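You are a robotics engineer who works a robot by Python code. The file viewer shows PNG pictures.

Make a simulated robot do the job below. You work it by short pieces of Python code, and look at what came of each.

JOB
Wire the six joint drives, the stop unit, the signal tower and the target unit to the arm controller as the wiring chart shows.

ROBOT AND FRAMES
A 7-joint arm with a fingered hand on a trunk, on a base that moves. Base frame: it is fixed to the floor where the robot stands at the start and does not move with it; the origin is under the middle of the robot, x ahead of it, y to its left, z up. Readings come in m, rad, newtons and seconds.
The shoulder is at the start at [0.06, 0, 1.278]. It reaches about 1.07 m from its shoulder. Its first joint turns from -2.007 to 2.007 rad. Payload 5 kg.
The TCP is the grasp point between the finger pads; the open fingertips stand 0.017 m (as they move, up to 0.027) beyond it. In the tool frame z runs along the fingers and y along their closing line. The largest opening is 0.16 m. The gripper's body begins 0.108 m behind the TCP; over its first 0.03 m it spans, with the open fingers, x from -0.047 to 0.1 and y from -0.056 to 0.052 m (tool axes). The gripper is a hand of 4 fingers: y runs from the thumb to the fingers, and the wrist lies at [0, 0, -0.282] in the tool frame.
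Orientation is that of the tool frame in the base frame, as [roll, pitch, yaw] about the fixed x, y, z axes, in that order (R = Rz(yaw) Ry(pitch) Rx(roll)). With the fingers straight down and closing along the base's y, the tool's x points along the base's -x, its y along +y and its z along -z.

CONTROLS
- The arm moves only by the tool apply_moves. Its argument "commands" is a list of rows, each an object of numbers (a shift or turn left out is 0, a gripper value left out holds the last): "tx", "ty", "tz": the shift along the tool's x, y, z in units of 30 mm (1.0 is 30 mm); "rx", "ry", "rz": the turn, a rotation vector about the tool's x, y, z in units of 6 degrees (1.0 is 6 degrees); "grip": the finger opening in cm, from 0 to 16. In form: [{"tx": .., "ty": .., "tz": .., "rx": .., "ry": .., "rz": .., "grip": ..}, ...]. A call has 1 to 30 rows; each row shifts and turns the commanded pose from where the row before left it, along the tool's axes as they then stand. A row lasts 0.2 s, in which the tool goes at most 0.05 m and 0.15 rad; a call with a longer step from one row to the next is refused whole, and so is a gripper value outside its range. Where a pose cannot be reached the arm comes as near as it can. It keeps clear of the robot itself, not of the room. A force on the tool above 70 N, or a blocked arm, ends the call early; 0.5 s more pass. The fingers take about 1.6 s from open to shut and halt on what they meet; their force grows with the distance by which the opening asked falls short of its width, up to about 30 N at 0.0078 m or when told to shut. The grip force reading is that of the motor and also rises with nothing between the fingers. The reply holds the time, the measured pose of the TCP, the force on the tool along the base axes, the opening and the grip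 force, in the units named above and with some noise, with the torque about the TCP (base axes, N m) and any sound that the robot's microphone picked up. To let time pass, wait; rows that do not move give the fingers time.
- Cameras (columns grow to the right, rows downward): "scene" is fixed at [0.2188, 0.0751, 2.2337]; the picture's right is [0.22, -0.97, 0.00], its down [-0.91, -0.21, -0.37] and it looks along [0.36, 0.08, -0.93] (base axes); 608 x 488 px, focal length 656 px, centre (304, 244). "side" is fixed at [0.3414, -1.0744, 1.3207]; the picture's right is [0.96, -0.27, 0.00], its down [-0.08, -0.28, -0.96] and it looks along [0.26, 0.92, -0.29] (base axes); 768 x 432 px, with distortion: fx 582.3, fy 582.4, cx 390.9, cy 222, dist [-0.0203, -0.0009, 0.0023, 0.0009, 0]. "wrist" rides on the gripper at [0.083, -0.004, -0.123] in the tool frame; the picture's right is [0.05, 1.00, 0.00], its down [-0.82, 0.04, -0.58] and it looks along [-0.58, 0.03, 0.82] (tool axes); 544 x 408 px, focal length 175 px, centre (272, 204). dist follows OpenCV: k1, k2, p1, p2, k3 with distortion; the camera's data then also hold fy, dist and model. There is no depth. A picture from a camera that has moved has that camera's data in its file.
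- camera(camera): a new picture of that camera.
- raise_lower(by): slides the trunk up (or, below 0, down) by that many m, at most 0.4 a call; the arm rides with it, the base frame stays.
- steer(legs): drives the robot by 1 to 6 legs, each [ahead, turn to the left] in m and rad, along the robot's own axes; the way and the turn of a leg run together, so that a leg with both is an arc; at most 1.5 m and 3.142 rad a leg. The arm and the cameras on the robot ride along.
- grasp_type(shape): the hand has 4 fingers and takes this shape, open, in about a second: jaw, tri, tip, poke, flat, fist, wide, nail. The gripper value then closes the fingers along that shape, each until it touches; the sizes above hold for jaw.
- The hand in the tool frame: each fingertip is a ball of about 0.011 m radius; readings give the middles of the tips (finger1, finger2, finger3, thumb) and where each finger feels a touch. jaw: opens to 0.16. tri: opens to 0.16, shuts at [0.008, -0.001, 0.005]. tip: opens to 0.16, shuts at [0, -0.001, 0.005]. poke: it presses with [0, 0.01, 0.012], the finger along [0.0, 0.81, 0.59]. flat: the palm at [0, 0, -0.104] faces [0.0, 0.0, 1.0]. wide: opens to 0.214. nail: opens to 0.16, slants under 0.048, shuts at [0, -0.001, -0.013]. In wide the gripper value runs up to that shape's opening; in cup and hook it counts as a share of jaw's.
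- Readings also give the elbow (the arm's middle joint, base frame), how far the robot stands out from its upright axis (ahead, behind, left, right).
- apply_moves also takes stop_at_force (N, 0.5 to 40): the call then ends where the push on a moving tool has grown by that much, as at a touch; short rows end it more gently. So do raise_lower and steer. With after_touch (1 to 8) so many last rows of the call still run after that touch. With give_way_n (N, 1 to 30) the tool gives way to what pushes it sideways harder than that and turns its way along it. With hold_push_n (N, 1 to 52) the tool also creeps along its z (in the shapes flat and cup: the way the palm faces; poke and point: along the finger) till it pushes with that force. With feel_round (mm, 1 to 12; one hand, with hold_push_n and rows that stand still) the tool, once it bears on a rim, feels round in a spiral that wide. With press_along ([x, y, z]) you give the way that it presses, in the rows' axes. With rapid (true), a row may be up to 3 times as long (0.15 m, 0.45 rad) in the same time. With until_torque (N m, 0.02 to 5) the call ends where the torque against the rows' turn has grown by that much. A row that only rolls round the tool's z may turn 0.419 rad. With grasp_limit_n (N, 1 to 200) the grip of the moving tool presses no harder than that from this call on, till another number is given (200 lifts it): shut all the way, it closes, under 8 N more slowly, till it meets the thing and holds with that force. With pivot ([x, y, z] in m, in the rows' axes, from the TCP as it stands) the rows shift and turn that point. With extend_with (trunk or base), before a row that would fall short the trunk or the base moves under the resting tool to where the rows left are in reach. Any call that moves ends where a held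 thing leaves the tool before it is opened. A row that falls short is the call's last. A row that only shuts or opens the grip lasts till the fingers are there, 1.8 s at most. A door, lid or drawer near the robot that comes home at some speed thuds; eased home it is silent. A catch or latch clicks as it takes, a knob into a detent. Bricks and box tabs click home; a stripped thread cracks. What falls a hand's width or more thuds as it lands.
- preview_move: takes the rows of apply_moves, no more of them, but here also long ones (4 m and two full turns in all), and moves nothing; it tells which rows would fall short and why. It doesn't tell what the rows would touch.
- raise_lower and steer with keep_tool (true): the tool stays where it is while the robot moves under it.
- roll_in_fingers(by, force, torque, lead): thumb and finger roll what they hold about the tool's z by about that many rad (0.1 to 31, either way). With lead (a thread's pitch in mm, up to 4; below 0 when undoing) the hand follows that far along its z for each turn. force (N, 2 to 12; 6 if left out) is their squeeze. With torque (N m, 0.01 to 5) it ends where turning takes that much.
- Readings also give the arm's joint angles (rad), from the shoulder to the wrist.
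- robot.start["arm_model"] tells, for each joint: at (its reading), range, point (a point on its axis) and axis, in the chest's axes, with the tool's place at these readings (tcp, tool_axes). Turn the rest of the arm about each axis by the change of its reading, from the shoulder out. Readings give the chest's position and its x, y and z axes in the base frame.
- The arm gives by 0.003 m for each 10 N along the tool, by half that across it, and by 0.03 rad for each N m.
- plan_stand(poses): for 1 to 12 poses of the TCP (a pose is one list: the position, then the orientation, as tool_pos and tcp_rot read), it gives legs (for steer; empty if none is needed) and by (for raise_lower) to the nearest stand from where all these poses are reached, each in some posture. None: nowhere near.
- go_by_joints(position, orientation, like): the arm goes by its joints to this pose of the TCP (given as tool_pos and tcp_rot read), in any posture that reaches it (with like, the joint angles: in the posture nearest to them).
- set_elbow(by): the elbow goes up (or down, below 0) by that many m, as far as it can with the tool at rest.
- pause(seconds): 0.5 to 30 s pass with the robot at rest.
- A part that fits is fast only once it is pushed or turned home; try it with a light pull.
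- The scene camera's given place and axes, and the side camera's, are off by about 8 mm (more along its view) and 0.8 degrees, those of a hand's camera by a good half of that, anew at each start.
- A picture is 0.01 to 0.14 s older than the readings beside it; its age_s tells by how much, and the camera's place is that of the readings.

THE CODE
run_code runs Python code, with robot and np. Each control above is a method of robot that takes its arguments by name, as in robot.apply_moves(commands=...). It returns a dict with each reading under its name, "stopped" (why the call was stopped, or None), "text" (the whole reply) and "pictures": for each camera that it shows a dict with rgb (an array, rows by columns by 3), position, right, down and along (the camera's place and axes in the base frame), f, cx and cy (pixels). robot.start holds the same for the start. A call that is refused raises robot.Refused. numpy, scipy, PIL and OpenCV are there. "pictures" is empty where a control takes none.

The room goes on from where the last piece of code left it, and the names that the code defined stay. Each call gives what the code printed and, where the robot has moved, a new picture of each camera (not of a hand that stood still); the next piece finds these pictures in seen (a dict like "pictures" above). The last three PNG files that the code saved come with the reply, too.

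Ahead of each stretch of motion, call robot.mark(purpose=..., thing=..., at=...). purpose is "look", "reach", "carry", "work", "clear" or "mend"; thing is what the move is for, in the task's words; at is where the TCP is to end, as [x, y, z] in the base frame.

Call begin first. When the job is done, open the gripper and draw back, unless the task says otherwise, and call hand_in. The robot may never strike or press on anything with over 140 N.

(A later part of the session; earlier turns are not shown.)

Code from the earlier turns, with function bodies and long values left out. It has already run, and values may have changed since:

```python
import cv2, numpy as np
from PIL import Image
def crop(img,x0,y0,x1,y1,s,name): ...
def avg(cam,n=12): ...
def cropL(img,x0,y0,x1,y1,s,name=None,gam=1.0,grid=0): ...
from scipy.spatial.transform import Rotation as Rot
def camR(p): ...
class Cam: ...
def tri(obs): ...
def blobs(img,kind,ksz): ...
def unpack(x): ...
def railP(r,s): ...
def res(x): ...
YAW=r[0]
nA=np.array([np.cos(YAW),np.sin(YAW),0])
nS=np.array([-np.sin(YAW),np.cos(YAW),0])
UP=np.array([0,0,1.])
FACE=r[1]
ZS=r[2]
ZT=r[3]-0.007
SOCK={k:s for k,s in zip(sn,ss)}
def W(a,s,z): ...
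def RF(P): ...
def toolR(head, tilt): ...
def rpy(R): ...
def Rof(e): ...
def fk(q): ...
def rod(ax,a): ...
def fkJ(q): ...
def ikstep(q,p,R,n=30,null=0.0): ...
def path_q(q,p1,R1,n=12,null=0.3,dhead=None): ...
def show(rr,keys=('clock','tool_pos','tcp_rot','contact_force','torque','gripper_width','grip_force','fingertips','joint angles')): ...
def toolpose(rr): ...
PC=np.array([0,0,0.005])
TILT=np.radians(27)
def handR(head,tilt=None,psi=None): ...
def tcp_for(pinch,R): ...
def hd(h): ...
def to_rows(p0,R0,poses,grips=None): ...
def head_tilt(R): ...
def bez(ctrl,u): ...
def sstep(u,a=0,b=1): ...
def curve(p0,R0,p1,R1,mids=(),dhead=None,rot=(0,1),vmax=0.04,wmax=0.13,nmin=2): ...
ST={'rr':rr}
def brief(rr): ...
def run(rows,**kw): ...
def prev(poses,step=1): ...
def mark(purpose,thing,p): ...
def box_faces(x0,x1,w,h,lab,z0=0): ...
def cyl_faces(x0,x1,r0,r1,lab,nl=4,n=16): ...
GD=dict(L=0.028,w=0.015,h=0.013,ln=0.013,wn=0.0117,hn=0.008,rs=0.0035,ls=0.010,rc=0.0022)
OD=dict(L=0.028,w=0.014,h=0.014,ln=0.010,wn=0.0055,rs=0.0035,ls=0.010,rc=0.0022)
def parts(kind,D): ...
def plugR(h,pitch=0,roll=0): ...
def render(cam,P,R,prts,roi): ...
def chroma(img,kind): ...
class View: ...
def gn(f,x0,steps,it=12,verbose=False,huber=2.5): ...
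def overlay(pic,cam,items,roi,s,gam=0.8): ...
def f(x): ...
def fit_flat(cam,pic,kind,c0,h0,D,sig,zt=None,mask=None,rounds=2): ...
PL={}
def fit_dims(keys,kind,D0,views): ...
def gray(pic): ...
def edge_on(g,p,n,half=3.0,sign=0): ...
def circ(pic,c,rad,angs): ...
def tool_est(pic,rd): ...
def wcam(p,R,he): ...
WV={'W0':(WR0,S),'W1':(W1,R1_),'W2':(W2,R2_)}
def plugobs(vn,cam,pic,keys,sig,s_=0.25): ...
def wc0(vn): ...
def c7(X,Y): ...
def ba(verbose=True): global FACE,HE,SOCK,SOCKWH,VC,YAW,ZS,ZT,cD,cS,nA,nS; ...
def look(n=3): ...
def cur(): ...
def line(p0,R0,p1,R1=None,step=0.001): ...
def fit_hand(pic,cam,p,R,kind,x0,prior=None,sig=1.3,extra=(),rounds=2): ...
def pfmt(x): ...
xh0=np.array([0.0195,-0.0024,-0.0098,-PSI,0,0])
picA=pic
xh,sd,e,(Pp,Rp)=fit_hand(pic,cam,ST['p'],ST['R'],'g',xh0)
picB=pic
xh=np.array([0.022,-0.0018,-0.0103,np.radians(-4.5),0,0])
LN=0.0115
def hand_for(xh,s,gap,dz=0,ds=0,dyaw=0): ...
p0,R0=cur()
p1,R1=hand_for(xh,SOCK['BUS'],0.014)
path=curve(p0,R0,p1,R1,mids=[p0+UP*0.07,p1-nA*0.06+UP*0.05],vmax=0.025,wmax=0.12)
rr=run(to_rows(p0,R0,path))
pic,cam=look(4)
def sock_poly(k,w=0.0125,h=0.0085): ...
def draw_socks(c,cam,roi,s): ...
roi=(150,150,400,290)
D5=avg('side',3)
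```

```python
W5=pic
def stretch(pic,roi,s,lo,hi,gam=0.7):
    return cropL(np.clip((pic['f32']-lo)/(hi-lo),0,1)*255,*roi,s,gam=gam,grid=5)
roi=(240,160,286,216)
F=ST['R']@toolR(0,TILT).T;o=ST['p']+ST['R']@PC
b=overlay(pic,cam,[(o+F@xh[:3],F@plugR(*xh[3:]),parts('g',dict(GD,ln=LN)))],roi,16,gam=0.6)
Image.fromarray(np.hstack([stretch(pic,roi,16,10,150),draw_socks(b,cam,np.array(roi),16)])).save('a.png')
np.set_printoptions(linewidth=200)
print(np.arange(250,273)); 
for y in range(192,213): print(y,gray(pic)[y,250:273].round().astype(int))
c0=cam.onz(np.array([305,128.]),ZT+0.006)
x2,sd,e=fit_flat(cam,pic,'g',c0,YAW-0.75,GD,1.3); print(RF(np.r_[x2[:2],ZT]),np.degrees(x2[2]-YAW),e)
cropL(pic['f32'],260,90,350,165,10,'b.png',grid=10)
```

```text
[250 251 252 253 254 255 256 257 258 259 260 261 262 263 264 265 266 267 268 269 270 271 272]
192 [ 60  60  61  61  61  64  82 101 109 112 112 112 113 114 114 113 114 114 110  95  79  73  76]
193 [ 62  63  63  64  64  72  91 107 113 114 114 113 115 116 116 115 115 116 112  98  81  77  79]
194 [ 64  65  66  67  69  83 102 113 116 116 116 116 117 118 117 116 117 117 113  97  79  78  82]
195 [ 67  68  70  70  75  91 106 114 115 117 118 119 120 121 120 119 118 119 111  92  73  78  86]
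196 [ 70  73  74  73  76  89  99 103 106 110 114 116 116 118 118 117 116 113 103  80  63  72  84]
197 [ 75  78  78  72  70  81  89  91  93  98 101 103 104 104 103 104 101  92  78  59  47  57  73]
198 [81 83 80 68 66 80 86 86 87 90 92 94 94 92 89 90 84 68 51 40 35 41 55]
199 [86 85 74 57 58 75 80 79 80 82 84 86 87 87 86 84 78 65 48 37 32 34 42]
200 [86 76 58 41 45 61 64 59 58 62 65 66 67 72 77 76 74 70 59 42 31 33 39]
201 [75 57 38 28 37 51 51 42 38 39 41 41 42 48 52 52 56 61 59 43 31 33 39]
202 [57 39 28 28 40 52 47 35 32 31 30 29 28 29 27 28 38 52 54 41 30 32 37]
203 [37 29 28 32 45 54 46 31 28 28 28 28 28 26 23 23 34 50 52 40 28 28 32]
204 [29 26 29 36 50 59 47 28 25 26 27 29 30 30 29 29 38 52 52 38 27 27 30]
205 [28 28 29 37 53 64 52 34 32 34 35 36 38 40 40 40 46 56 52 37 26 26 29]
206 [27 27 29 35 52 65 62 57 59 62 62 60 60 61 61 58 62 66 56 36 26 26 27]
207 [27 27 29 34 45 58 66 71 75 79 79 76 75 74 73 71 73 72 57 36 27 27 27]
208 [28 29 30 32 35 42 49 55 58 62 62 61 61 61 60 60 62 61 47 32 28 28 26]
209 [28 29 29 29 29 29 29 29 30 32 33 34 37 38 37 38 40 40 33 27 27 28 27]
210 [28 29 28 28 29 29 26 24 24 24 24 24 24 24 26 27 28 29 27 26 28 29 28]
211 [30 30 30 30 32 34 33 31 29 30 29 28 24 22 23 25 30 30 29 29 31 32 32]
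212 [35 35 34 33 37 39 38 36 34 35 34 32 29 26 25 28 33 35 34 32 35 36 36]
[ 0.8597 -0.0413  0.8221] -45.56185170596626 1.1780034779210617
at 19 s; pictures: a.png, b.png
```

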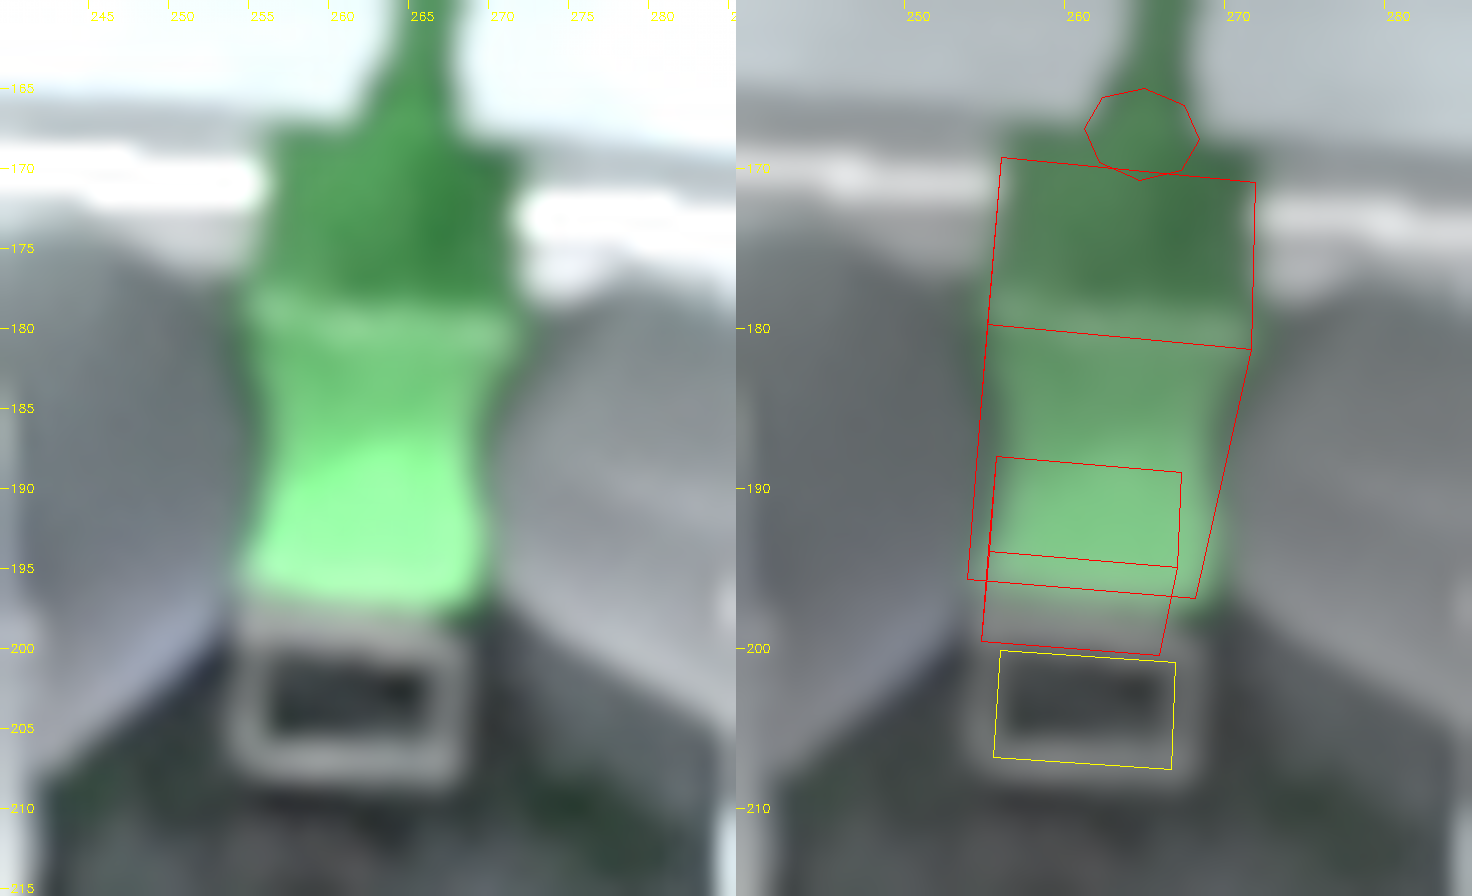

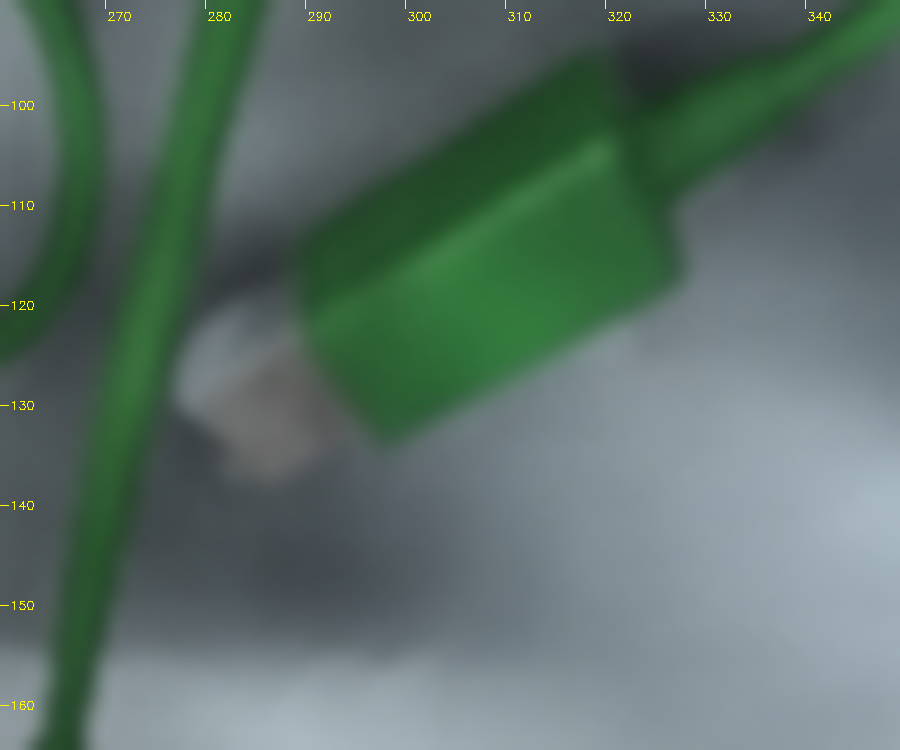

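```python
def parts(kind,D):
    L=D['L']
    tail=[cyl_faces(-L-0.022,-L-D['ls'],D['rc'],D['rc'],20,1,10),cyl_faces(-L-D['ls'],-L,D['rc']*1.15,D['rs'],24,1,12)]
    if kind=='g': return tail+[box_faces(-L,0,D['w'],D['h'],1),box_faces(0,D['ln'],D['wn'],D['hn'],7)]
    return tail+[cyl_faces(-L,0,D['w']/2,D['w']/2,1,8,24),cyl_faces(0,D['ln'],D['wn']/2,D['wn']/2,12,1,12)]
TIPOFF={1:np.array([-0.45,0.4]),3:np.array([0.4,-0.5])}
def finger_mask(cam,p,R,tips,grow=1.8):
    m=np.ones((408,544),np.uint8)
    for i,rad,sg in((1,0.010,1),(3,0.0125,-1)):
        c=np.array(tips[i],float)
        for t in np.linspace(0,0.035,12):
            P=p+R@(c+t*np.array([0,sg*0.62,-0.78]));uv=cam.proj(P)+TIPOFF[i];rp=rad*cam.intr[0]/((P-cam.C)@cam.R[2])+grow
            cv2.circle(m,tuple(np.round(uv*16).astype(int).tolist()),int(rp*16),0,-1,cv2.LINE_8,4)
    return m>0
class ViewRGB(View):
    def __init__(s,cam,pic,kind,P,R,D,sig=0.9,pad=3,mask=None):
        s.cam=cam;s.sig=sig;s.kind=kind;L=D['L'];w=D['w']/2;h=D['h']/2
        pts=np.array([(x,y,z) for x in(-L-0.001,D['ln']) for y in(-w,w) for z in(-h,h)])
        uv=cam.proj(P+pts@R.T);H,Wd=pic['rgb'].shape[:2]
        x0,y0=np.maximum(np.floor(uv.min(0)).astype(int)-pad-3,0);x1,y1=np.minimum(np.ceil(uv.max(0)).astype(int)+pad+4,[Wd,H]);s.roi=(int(x0),int(y0),int(x1),int(y1))
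        m=np.zeros((y1-y0,x1-x0),np.uint8);cv2.fillConvexPoly(m,cv2.convexHull(np.round(uv-[x0,y0]).astype(np.int32)),1)
        s.m=cv2.dilate(m,cv2.getStructuringElement(cv2.MORPH_ELLIPSE,(2*pad+1,2*pad+1)))>0
        if mask is not None: s.m&=mask[y0:y1,x0:x1]
        s.y=pic['f32'][y0:y1,x0:x1][s.m];yy,xx=np.nonzero(s.m);s.X=(xx-xx.mean())/10;s.Y=(yy-yy.mean())/10
    def res(s,P,R,prts,cam=None,sig=None):
        lab=render(cam or s.cam,P,R,prts,s.roi);x0,y0,x1,y1=s.roi;cols=[];reg=[]
        for l in np.flatnonzero(np.bincount(lab.ravel())):
            c=cv2.GaussianBlur(cv2.resize((lab==l).astype(np.float32),(x1-x0,y1-y0),interpolation=cv2.INTER_AREA),(0,0),sig or s.sig)[s.m]
            cols.append(c);reg.append(0.03)
            if l==0: cols+=[c*s.X,c*s.Y,c*s.Y**2,c*s.X*s.Y];reg+=[0.1]*4
            elif c.sum()>30: cols+=[c*(s.X-(c*s.X).sum()/c.sum()),c*(s.Y-(c*s.Y).sum()/c.sum())];reg+=[0.5]*2
        A=np.column_stack(cols);co=np.linalg.solve(A.T@A+np.diag(np.square(reg)),A.T@s.y);s.fit=A@co
        return ((s.fit-s.y)/5).ravel()
    def img(s,sc=10):
        a=np.zeros(s.m.shape+(3,));b=a.copy();a[s.m]=s.y;b[s.m]=s.fit
        return cv2.resize(np.clip(np.hstack([a,b]),0,255).astype(np.uint8),None,fx=sc,fy=sc,interpolation=cv2.INTER_NEAREST)
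def handframe(p,R): return p+R@PC,R@toolR(0,TILT).T
def vcam(vn):
    p,p2,R=tool_est(*WV[vn]);return (p+p2)/2,R,wcam((p+p2)/2,R,HE)
ZT=0.8210
GD.update(h=0.0125,w=0.0143,L=0.027,ln=0.011,wn=0.0112,hn=0.0075,rs=0.0038,ls=0.010,rc=0.0021)
ims=[]
pA,RA=np.zeros(3),toolR(0,TILT);cA=wcam(pA,RA,HE);oA=pA+RA@PC
items=[]
for vn,k in(('W2','gD2'),('W2','gD1'),('W3','gD2'),('W4','gD2')):
    p,R,c=vcam(vn);x,_,_=fit_flat(c,WV[vn][0],'g',PL[k],PL[k][2],GD,1.3);P=np.r_[x[:2],ZT+GD['h']/2]+hd(x[2])*GD['L']/2
    items.append((ViewRGB(c,WV[vn][0],'g',P,plugR(x[2]),GD,mask=finger_mask(c,p,R,WV[vn][1]['fingertips'])),P,x[2],True))
P=oA+np.array([0.022,-0.0018,-0.0095]);items.append((ViewRGB(cA,picA,'g',P,plugR(-0.08),GD,mask=finger_mask(cA,pA,RA,[0,[-0.0004,0.0164,0.006],0,[0.0001,-0.0172,0.0037]])),P,-0.08,False))
KEYS=['L','w','h','ln','wn','rs']
def f(x):
    D=dict(GD,**dict(zip(KEYS,x[:6])));pr=parts('g',D);out=[]
    for i,(v,P,h,flat) in enumerate(items):
        d=x[7+3*i:10+3*i];out.append(v.res(P+[d[0],d[1],(D['h']-GD['h'])/2],plugR(h+d[2]),pr,sig=x[6]))
    return np.concatenate(out)
x,sd,e=gn(f,np.r_[[GD[k] for k in KEYS],0.9,np.zeros(3*len(items))],[3e-4]*6+[0.08]+[3e-4,3e-4,0.015]*len(items))
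print(dict(zip(KEYS,(x[:6]*1000).round(2))),x[6],e);print(x[7:].reshape(-1,3))
ims=[v.img(7) for v,_,_,_ in items];Hh=max(i.shape[0] for i in ims)
ims=[np.pad(i,((0,Hh-i.shape[0]),(0,0),(0,0))) for i in ims]
r1=np.hstack(ims[:2]);r2=np.hstack(ims[2:]);Wd=max(r1.shape[1],r2.shape[1])
Image.fromarray(np.vstack([np.pad(r_,((0,0),(0,Wd-r_.shape[1]),(0,0))) for r_ in(r1,r2)])).save('a.png')
xdim=x
```

```text
{'L': np.float64(27.72), 'w': np.float64(13.79), 'h': np.float64(12.3), 'ln': np.float64(11.22), 'wn': np.float64(11.24), 'rs': np.float64(3.64)} 1.0058419251828434 1.2904633625122406
[[ 0.0001 -0.      0.0046]
 [ 0.0004 -0.0004  0.0279]
 [ 0.0002  0.0007  0.0114]
 [ 0.0001  0.0005  0.0083]
 [-0.0029  0.0003 -0.0008]]
at 19 s; pictures: a.png
```

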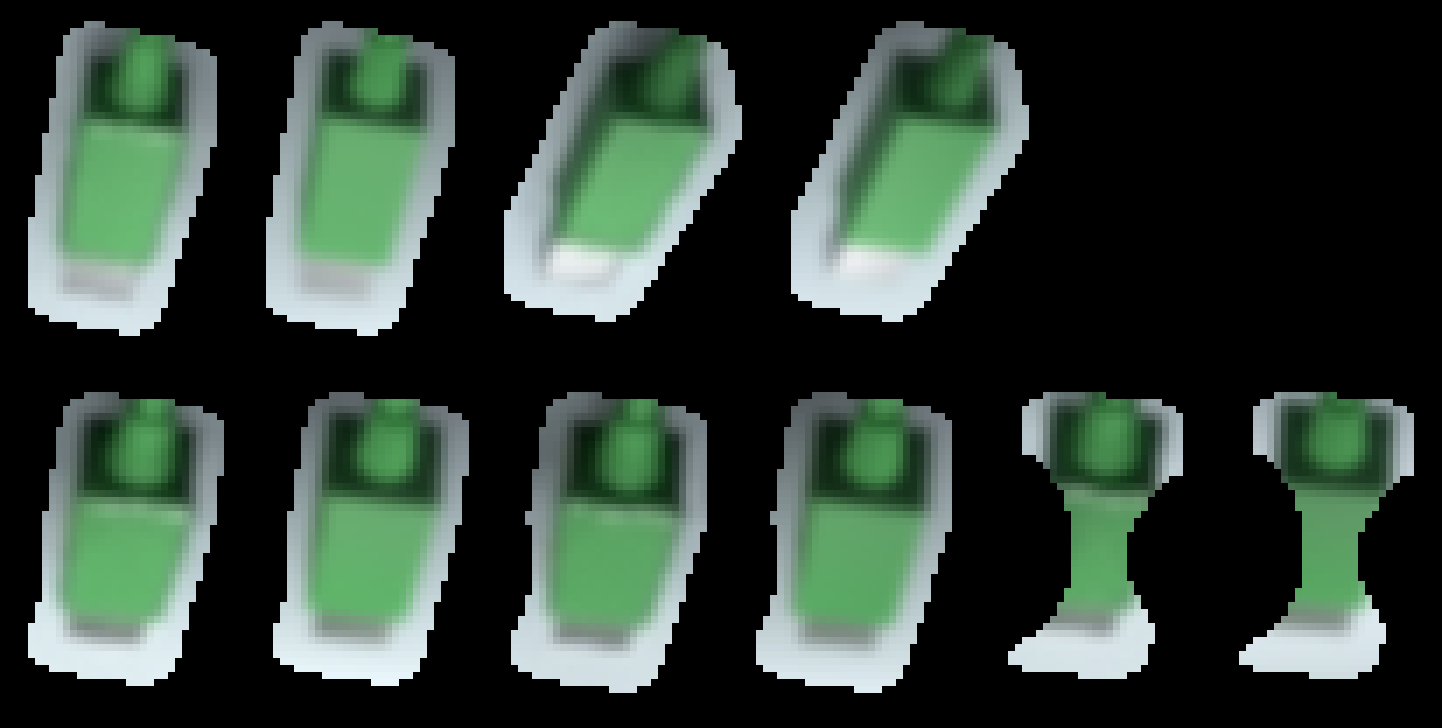

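```python
GD.update(L=0.0276,w=0.0139,h=0.0124,ln=0.0112,wn=0.0112,rs=0.0037); LN=GD['ln']
ROUND=('X1','X2','X3','LAMP','STOP','TARGET')
def sock_shape(c,k,w,h):
    if k in ROUND: return np.array([c+w/2*(nS*np.cos(a)+UP*np.sin(a)) for a in np.arange(20)*np.pi/10])
    return np.array([c+nS*a*w/2+UP*b*h/2 for a,b in((1,1),(1,-1),(-1,-1),(-1,1))])
def plug_mask(cam,P,R,kind,grow=2):
    lab=np.zeros((408,544),np.uint8)
    for f in parts(kind,GD if kind=='g' else OD):
        v=np.vstack([a for a,_,_ in f]);cv2.fillConvexPoly(lab,cv2.convexHull(np.round(cam.proj(P+v@R.T)).astype(np.int32)),1)
    return cv2.dilate(lab,cv2.getStructuringElement(cv2.MORPH_ELLIPSE,(2*grow+1,2*grow+1)))==0
SD={'g':[0.0127,0.0080,0.0015],'o':[0.006,0.006,0.0015]}
def fit_sock(cam,pic,k,mask,d0=(0,0),free=False,sig=0.9,dims=None):
    c0=W(FACE,SOCK[k],ZS);dims=np.array(dims or SD['o' if k in ROUND else 'g']);x=np.r_[d0,dims] if free else np.array(d0,float)
    for rnd in range(2):
        uv=cam.proj(sock_shape(c0+nS*x[0]+UP*x[1],k,dims[0]+0.009,dims[1]+0.009));x0,y0=np.maximum(np.floor(uv.min(0)).astype(int)-2,0);x1,y1=np.minimum(np.ceil(uv.max(0)).astype(int)+3,[544,408])
        m=np.zeros((y1-y0,x1-x0),np.uint8);cv2.fillConvexPoly(m,np.round(uv-[x0,y0]).astype(np.int32),1);m=(m>0)&mask[y0:y1,x0:x1];y=pic['f32'][y0:y1,x0:x1][m];yy,xx=np.nonzero(m)
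        def f(x):
            w,h,t=x[2:] if free else dims;c=c0+nS*x[0]+UP*x[1];cols=[np.ones(len(y)),(xx-xx.mean())/10,(yy-yy.mean())/10]
            for ww,hh in((w+2*t,h+2*t),(w,h)):
                lab=np.zeros(((y1-y0)*10,(x1-x0)*10),np.uint8);u=(cam.proj(sock_shape(c,k,ww,hh))-[x0,y0]+0.5)*10-0.5
                cv2.fillConvexPoly(lab,np.round(u*16).astype(np.int32),1,cv2.LINE_8,4)
                cols.append(cv2.GaussianBlur(cv2.resize(lab.astype(np.float32),(x1-x0,y1-y0),interpolation=cv2.INTER_AREA),(0,0),sig)[m])
            A=np.column_stack(cols);co=np.linalg.solve(A.T@A+1e-4*np.eye(5),A.T@y);f.co=co
            return ((A@co-y)/4).ravel()
        x,sd,e=gn(f,x,[3e-4]*len(x))
    return x,sd,e
def fit_hand(pic,cam,p,R,tips,kind,x0,prior=(0.001,0.001,0.0004,0.1,0.05,0.05),rgb=False):
    D=GD if kind=='g' else OD;pr=parts(kind,D);x=np.array(x0,float);x0=x.copy();sp=np.array(prior,float)
    if kind=='o': sp[5]=1e-4
    o,F=handframe(p,R);mask=finger_mask(cam,p,R,tips,1.5)
    pose=lambda x:(o+F@x[:3],F@plugR(*x[3:]))
    def prior_r(x):  # the pinched point stays put; turns about it are freer
        q=plugR(*x0[3:]).T@(np.array([0,0,-0.003])-x0[:3]);d=x[:3]+plugR(*x[3:])@q-np.array([0,0,-0.003])
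        return np.r_[d,x[3:]-x0[3:]]/sp*4
    for k in range(2):
        v=(ViewRGB if rgb else View)(cam,pic,kind,*pose(x),D,sig=1.0 if rgb else 1.3,pad=3 if k else 4,mask=mask)
        x,sd,e=gn(lambda x:np.r_[v.res(*pose(x),pr),prior_r(x)],x,[3e-4]*3+[0.015,0.02,0.04 if kind=='g' else 1e-4],huber=4)
    return x,sd,e,pose(x),v
# sockets seen earlier from the side
for vn,ks in(('W2',['J1I']),('W3',['J1O']),('W4',['J1O'])):
    p,R,c=vcam(vn)
    for k in ks:
        mk=np.ones((408,544),bool);x,sd,e=fit_sock(c,WV[vn][0],k,mk,free=True);print(vn,k,x*1000,e)
xh0=np.array([0.0193,-0.0015,-0.0094,np.radians(-4.5),0,0]);tips=ST['rr']['fingertips']
for nm,pc_ in(('A',picA),('B',picB),('W5',W5)):
    for rgb in(True,False):
        x,sd,e,(Pp,Rp),v=fit_hand(pc_,ST['cam'],ST['p'],ST['R'],tips,'g',xh0,rgb=rgb);print(nm,rgb,pfmt(x),round(e,2),'tip',RF(Pp+Rp[:,0]*LN),ST['cam'].proj(Pp+Rp@np.array([LN,0,GD['hn']/2])))
mk=finger_mask(cam,ST['p'],ST['R'],tips)&plug_mask(cam,Pp,Rp,'g',1)
for fr in(False,True):
    x,sd,e=fit_sock(cam,W5,'BUS',mk,free=fr);print('BUS',x*1000,sd*1000,e,SOCK['BUS']+x[0],ZS+x[1])
print([RF(ST['p']+ST['R']@np.array(t)) for t in tips])
```

```text
W2 J1I [-0.0081  0.1252 12.4266  8.1598  1.3518] 0.9237764829561426
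W3 J1O [ 1.8062  0.8374 12.3339  8.1739  1.3877] 0.9428205515071463
W4 J1O [ 0.4709  0.7566 12.305   8.1814  1.4293] 0.9504907727744649
A True fwd 20.3 left -1.4 up -10.1 mm, yaw -4.3 pitch 1.2 roll 3.5 1.51 tip [ 0.9304 -0.073   0.8665] [260.5968 199.6561]
A False fwd 19.8 left -1.9 up -9.6 mm, yaw -5.4 pitch -1.3 roll -0.1 0.88 tip [ 0.9299 -0.0738  0.8665] [260.0778 199.4471]
B True fwd 19.6 left -1.3 up -9.4 mm, yaw -4.4 pitch 1.2 roll 1.7 1.63 tip [ 0.9297 -0.073   0.8672] [260.7048 199.8813]
B False fwd 19.9 left -1.8 up -9.5 mm, yaw -5.3 pitch -1.2 roll 0.5 0.99 tip [ 0.93   -0.0737  0.8666] [260.1856 199.5924]
W5 True fwd 19.2 left -1.5 up -9.5 mm, yaw -4.4 pitch 0.2 roll -0.1 2.24 tip [ 0.9293 -0.0732  0.8669] [260.6918 199.4656]
W5 False fwd 20.4 left -1.1 up -9.5 mm, yaw -3.4 pitch -1.9 roll 0.9 1.97 tip [ 0.9304 -0.0726  0.8665] [261.1431 199.7972]
BUS [-0.1218 -0.702 ] [0.0233 0.0257] 1.3874084335783419 -0.07163872269901601 0.8657611680965136
BUS [-0.1754 -0.8887 11.4907  7.4311  2.4053] [0.0246 0.0603 0.1063 0.1626 0.0945] 1.4122600122039803 -0.07169234328948726 0.8655745204057811
[array([0.8648, 0.0188, 0.8628]), array([ 0.8981, -0.0579,  0.8749]), array([0.9185, 0.0221, 0.8909]), array([ 0.8995, -0.0891,  0.8768])]
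at 19 s; pictures: none, as the robot has not moved
```

```python
SD['g']=[0.0123,0.00815,0.0014]
def measure(k,kind,xh0,n=4,draw='a.png',rgb=True,quiet=False):
    pic,cam=look(n);p,R=ST['p'],ST['R'];tips=ST['rr']['fingertips'];D=GD if kind=='g' else OD
    x,sd,e,(Pp,Rp),v=fit_hand(pic,cam,p,R,tips,kind,xh0,rgb=rgb)
    mk=finger_mask(cam,p,R,tips)&plug_mask(cam,Pp,Rp,kind,1)
    d,sd2,e2=fit_sock(cam,pic,k,mk)
    tip=Pp+Rp[:,0]*D['ln'];so=W(FACE,SOCK[k]+d[0],ZS+d[1]);off=RF(so-tip)
    if not quiet:
        print('hand',pfmt(x),round(e,2),'| sock d',(d*1000).round(2),'+-',(sd2*1000).round(2),round(e2,2))
        print('socket - tip (a,s,z) mm',(off*1000).round(2),'plug yaw %.1f pitch %.1f'%(np.degrees(np.arctan2(Rp[:,0]@nS,Rp[:,0]@nA)),np.degrees(np.arcsin(Rp[2,0]))),'idle gap %.1f thumb gap %.1f'%(1000*(FACE-RF(p+R@np.array(tips[2]))[0]-0.0105),1000*(FACE-RF(p+R@np.array(tips[3]))[0]-0.0125)))
    if draw:
        c=cam.proj(Pp);roi=np.array([int(c[0])-22,int(c[1])-30,int(c[0])+22,int(c[1])+24])
        b=overlay(pic,cam,[(Pp,Rp,parts(kind,D)[2:])],roi,12,gam=0.6);w,h,t=SD['o' if k in ROUND else 'g']
        for ww,hh in((w,h),(w+2*t,h+2*t)): cv2.polylines(b,[np.round((cam.proj(sock_shape(so,k,ww,hh))-roi[:2]+0.5)*12).astype(np.int32)],True,(255,255,0),1)
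        Image.fromarray(np.hstack([stretch(pic,roi,12,10,170),b])).save(draw)
    return dict(x=x,tip=tip,so=so,Rp=Rp,Pp=Pp,d=d,off=off)
def aim(M,gap,dyaw=0,dpitch=0,dz=0,ds=0):
    """tool pose with the measured nose tip 'gap' before the measured socket"""
    p,R=cur();x=M['x'];Rw=plugR(YAW+dyaw,dpitch)@plugR(x[3],x[4],0).T@toolR(0,TILT)
    return M['so']-nA*gap+UP*dz+nS*ds-Rw@(R.T@(M['tip']-p)),Rw
M=measure('BUS','g',xh0,draw=None)
M['x'][4]=0; M['tip']=M['tip']*0+W(0.9297,-0.0732,0.8668)
p0,R0=cur();p1,R1=aim(M,0.004,dyaw=np.radians(3))
mark('work','green plug into BUS',p1+nA*0.015)
rr=run(to_rows(p0,R0,curve(p0,R0,p1,R1,vmax=0.006,nmin=3)))
M=measure('BUS','g',xh0); print('want',RF(p1+R1@PC),'is',RF(ST['p']+ST['R']@PC))
```

```text
hand fwd 19.2 left -1.7 up -9.5 mm, yaw -4.5 pitch 0.5 roll -0.6 2.26 | sock d [-0.24 -0.71] +- [0.02 0.03] 1.66
socket - tip (a,s,z) mm [17.75  1.8  -1.26] plug yaw -0.4 pitch 0.9 idle gap 18.0 thumb gap 35.0
t 20.1 pinch(a,s,z) [ 0.9136 -0.0736  0.8753] head 7.9 tilt 26.7 roll -0.2 F(a,s,z) [ 0.4 -0.3 -0.9] T [-0.02  0.   -0.01] w 0.0112 gf 8.8 q [0.154, 0.888, 0.031, 1.923, -0.616, -0.176, -1.126] stopped: None
    fingertips: [[0.0299, 0.0951, 0.0046], [0.0002, 0.0153, 0.0064], [-0.0302, 0.0937, 0.0046], [-0.0003, -0.0176, 0.0037]]
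    touch: [-, [0.001, 0.0072, 0.0073], -, [0.0011, -0.008, 0.0073]]
    joints allow a turn about the tool's z of: [6.283, -3.665]
hand fwd 19.2 left -1.4 up -8.2 mm, yaw -4.0 pitch 2.0 roll -1.0 2.12 | sock d [-0.71  1.06] +- [0.08 0.08] 0.95
socket - tip (a,s,z) mm [ 3.61 -0.31 -1.12] plug yaw 3.7 pitch 1.8 idle gap 9.4 thumb gap 19.4
want [ 0.9122 -0.0736  0.8754] is [ 0.913  -0.0738  0.8765]
at 20 s; pictures: scene, wrist, side, a.png
```

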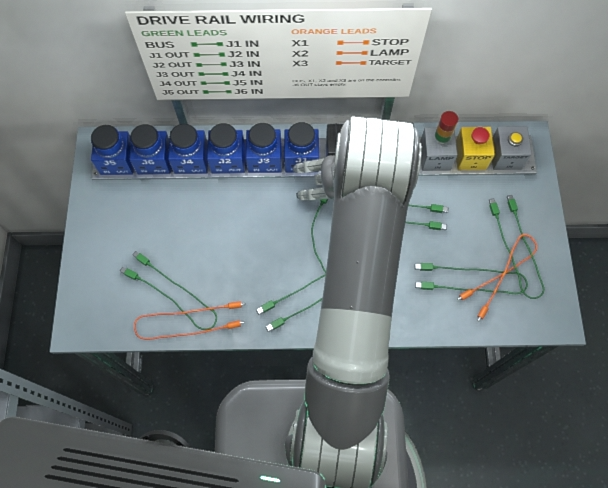

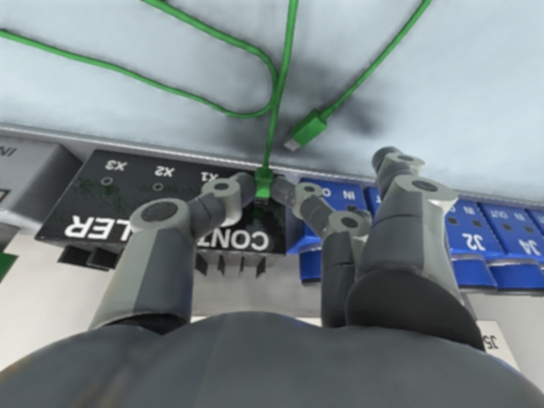

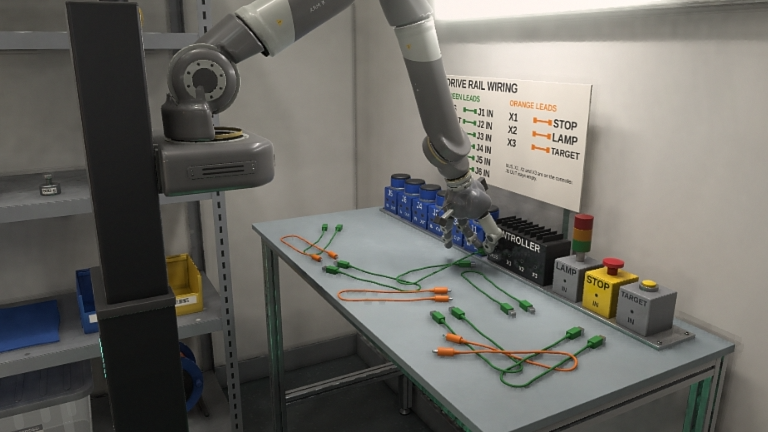

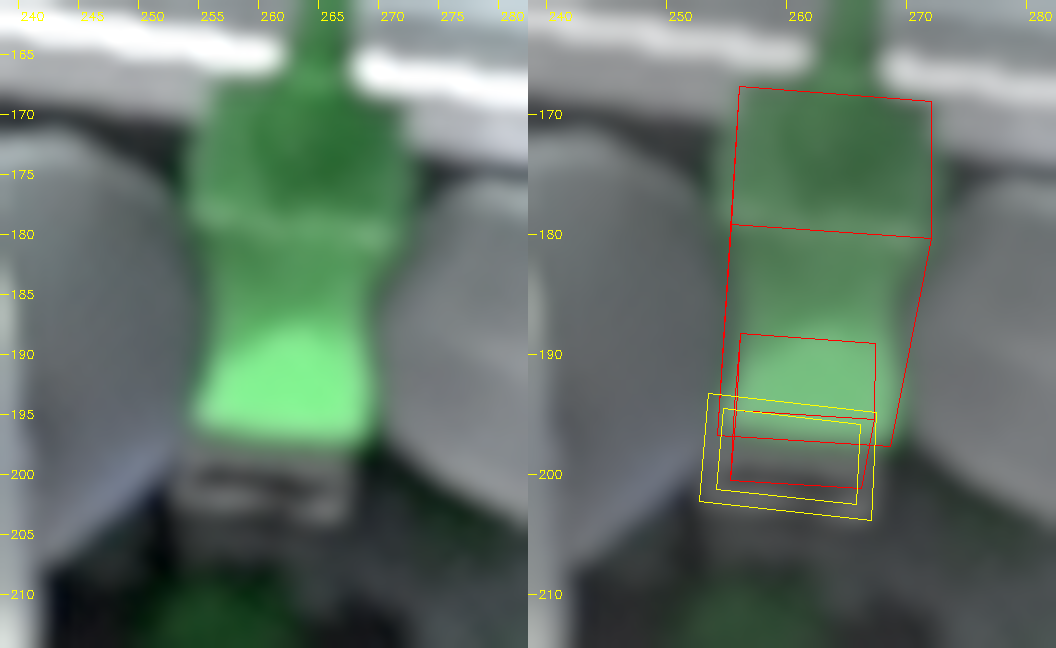

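```python
WV['W6']=(ST['pic'],rr)
p0,R0=cur()
d=UP*0.0004-nS*0.0002
poses=[(p0+d+nA*0.001,R0)]+line(p0+d+nA*0.001,R0,p0+d+nA*0.008,step=0.001)
rr=run(to_rows(p0,R0,poses),stop_at_force=4)
pic,cam=look(); print('is',RF(ST['p']+ST['R']@PC),'from',RF(p0+R0@PC))
Image.fromarray(np.hstack([stretch(WV['W6'][0],(240,162,284,212),12,10,170),stretch(pic,(240,162,284,212),12,10,170)])).save('a.png')
```

```text
t 22.5 pinch(a,s,z) [ 0.92   -0.0738  0.8763] head 7.8 tilt 26.6 roll -0.2 F(a,s,z) [-3.  -0.7  0.3] T [ 0.01  0.06 -0.01] w 0.0112 gf 19.8 q [0.169, 0.894, 0.051, 1.901, -0.635, -0.15, -1.127] stopped: None
    fingertips: [[0.0299, 0.0951, 0.0046], [-0.0002, 0.0145, 0.0046], [-0.0302, 0.0937, 0.0046], [-0.0001, -0.0172, 0.0039]]
    touch: [-, [0.0004, 0.0072, 0.0072], -, [0.0018, -0.0082, 0.0072]]
    joints allow a turn about the tool's z of: [6.283, -3.665]
is [ 0.9192 -0.0732  0.8769] from [ 0.913  -0.0738  0.8765]
at 23 s; pictures: scene, wrist, side, a.png
```

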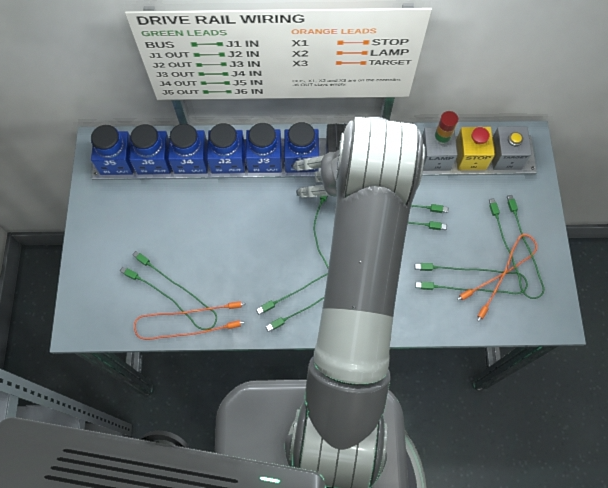

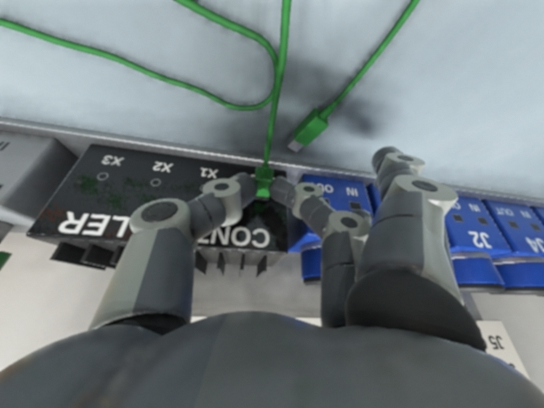

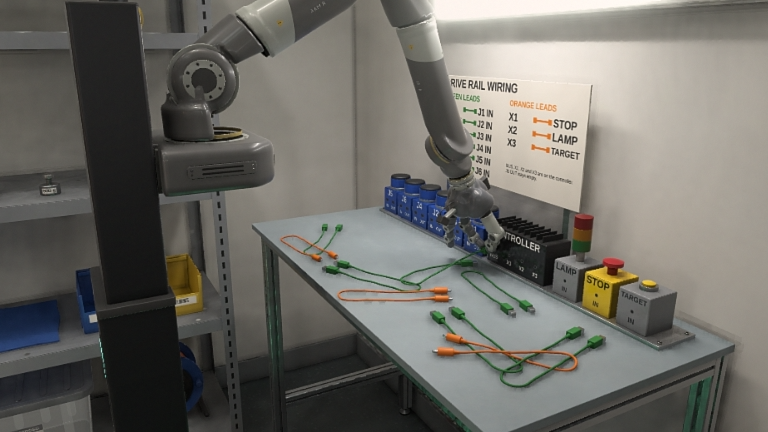

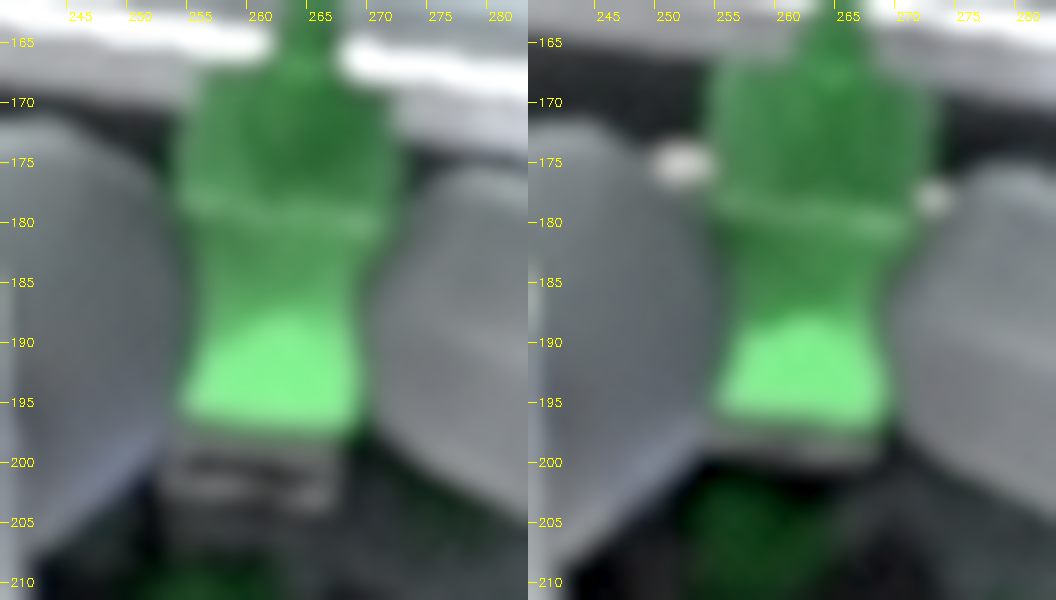

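```python
picC=pic
def about(p,R,pt,Rw): return pt+Rw@(p-pt),Rw@R
def Rz(a): return Rot.from_euler('z',a).as_matrix()
p0,R0=cur();o=p0+R0@PC-UP*0.003
poses=[]
for i in range(1,6):
    p,R=about(p0,R0,o,Rz(np.radians(0.55*i)));poses.append((p+nA*0.001*i+nS*0.0001*i,R))
rr=run(to_rows(p0,R0,poses),stop_at_force=6)
pic,cam=look(); print('is',RF(ST['p']+ST['R']@PC),'from',RF(p0+R0@PC))
Image.fromarray(np.hstack([stretch(picC,(240,162,284,212),12,10,170),stretch(pic,(240,162,284,212),12,10,170)])).save('a.png')
```

```text
t 24.2 pinch(a,s,z) [ 0.9223 -0.0728  0.8753] head 10.4 tilt 26.5 roll -0.1 F(a,s,z) [-5.3 -2.3  0.8] T [-0.03  0.03 -0.05] w 0.0107 gf 18.3 q [0.234, 0.904, 0.113, 1.881, -0.707, -0.117, -1.155] stopped: None
    fingertips: [[0.0299, 0.0951, 0.0046], [0.0001, 0.0141, 0.0052], [-0.0302, 0.0937, 0.0046], [-0.0001, -0.0172, 0.0039]]
    touch: [-, [0.0008, 0.0063, 0.0062], -, [0.0007, -0.008, 0.0076]]
    joints allow a turn about the tool's z of: [6.283, -3.665]
is [ 0.9223 -0.0731  0.8757] from [ 0.9192 -0.0732  0.8769]
at 24 s; pictures: scene, wrist, side, a.png
```

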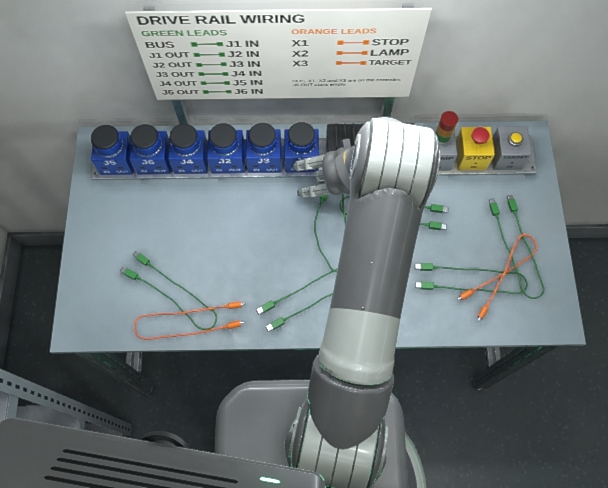

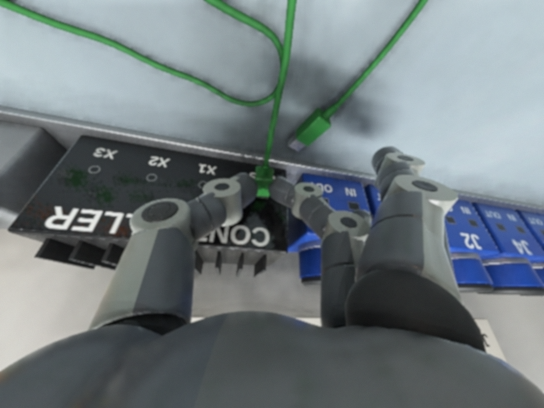

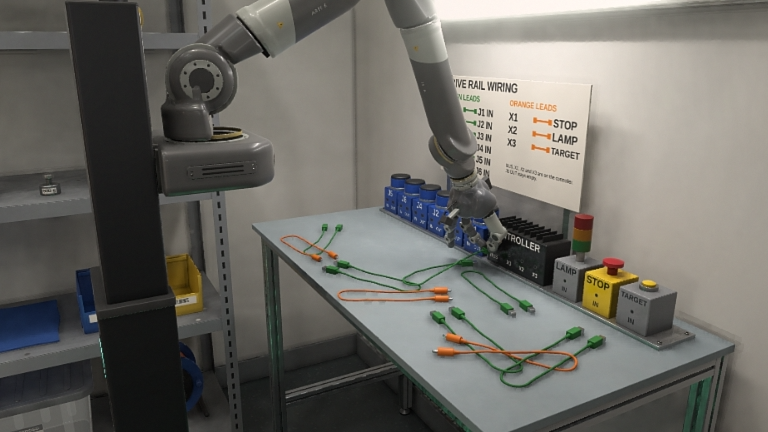

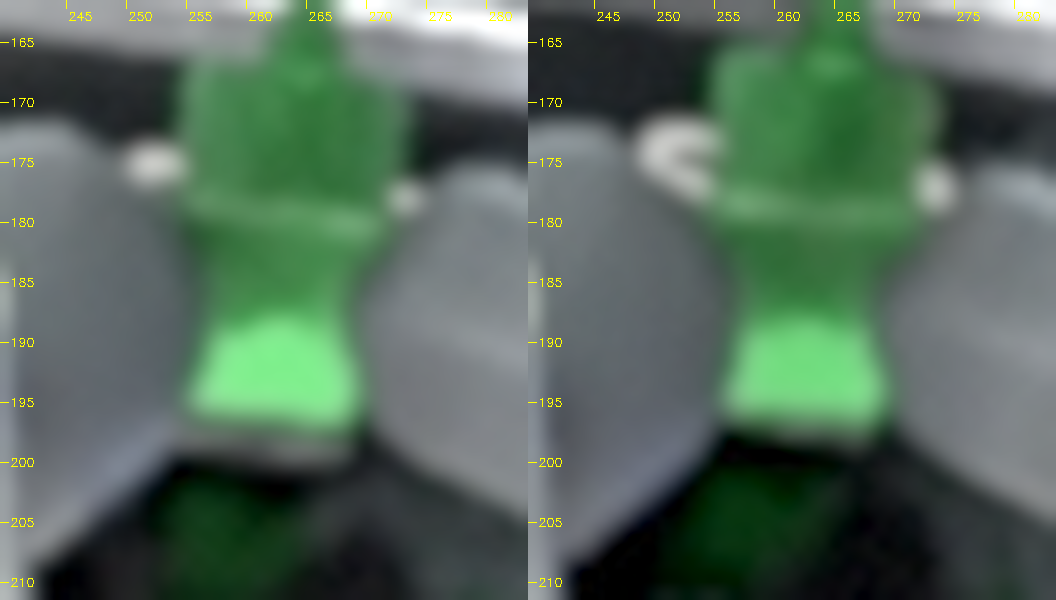

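```python
picD=pic
p0,R0=cur()
mark('mend','green plug into BUS',p0-UP*0.008)
rr=run(to_rows(p0,R0,[(p0-nA*0.001,R0),(p0-nA*0.0015,R0),(p0-nA*0.0015,R0)],[None,1.9,1.9]))
pic,cam=look(); print('is',RF(ST['p']+ST['R']@PC),'from',RF(p0+R0@PC))
Image.fromarray(np.hstack([stretch(picD,(240,158,284,212),12,10,170),stretch(pic,(240,158,284,212),12,10,170)])).save('a.png')
def fit_seated(pic,cam,k,kind,mask,x0=(0.003,0,0,0,0),pri=(1,0.0012,0.0012,0.05,0.05)):
    """plug in a socket: x = gap of body to face, ds, dz, yaw, pitch"""
    D=GD if kind=='g' else OD;pr=parts(kind,D);x=np.array(x0,float);x0=x.copy()
    def pose(x):
        R=plugR(YAW+x[3],x[4]);return W(FACE,SOCK[k]+x[1],ZS+x[2])-R[:,0]*x[0],R
    for i in range(2):
        v=View(cam,pic,kind,*pose(x),D,sig=1.3,pad=3 if i else 5,mask=mask)
        x,sd,e=gn(lambda x:np.r_[v.res(*pose(x),pr),(x-np.r_[x0[:3],0,0])/pri*6],x,[3e-4]*3+[0.015,0.02],huber=4)
    return x,e,pose(x)
x,e,(Pp,Rp)=fit_seated(pic,cam,'BUS','g',finger_mask(cam,ST['p'],ST['R'],rr['fingertips']),x0=(0.005,0,0,0,0));print(x[:3]*1000,np.degrees(x[3:]),e)
```

```text
t 25.8 pinch(a,s,z) [ 0.9244 -0.0724  0.8762] head 10.5 tilt 26.6 roll -0.1 F(a,s,z) [-0.  -0.1 -0.2] T [-0.02 -0.01 -0.02] w 0.0178 gf 0.1 q [0.23, 0.904, 0.112, 1.881, -0.705, -0.124, -1.154] stopped: None
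    fingertips: [[0.0303, 0.1209, -0.0117], [-0.0001, 0.02, 0.0059], [-0.03, 0.1179, -0.0087], [-0.0004, -0.0221, 0.0041]]
    joints allow a turn about the tool's z of: [6.283, -3.665]
is [ 0.9235 -0.0729  0.8762] from [ 0.9223 -0.0731  0.8757]
[20.361  -0.5528  2.3042] [  5.9935 -15.5326] 2.6394854633768277
at 26 s; pictures: scene, wrist, side, a.png
```

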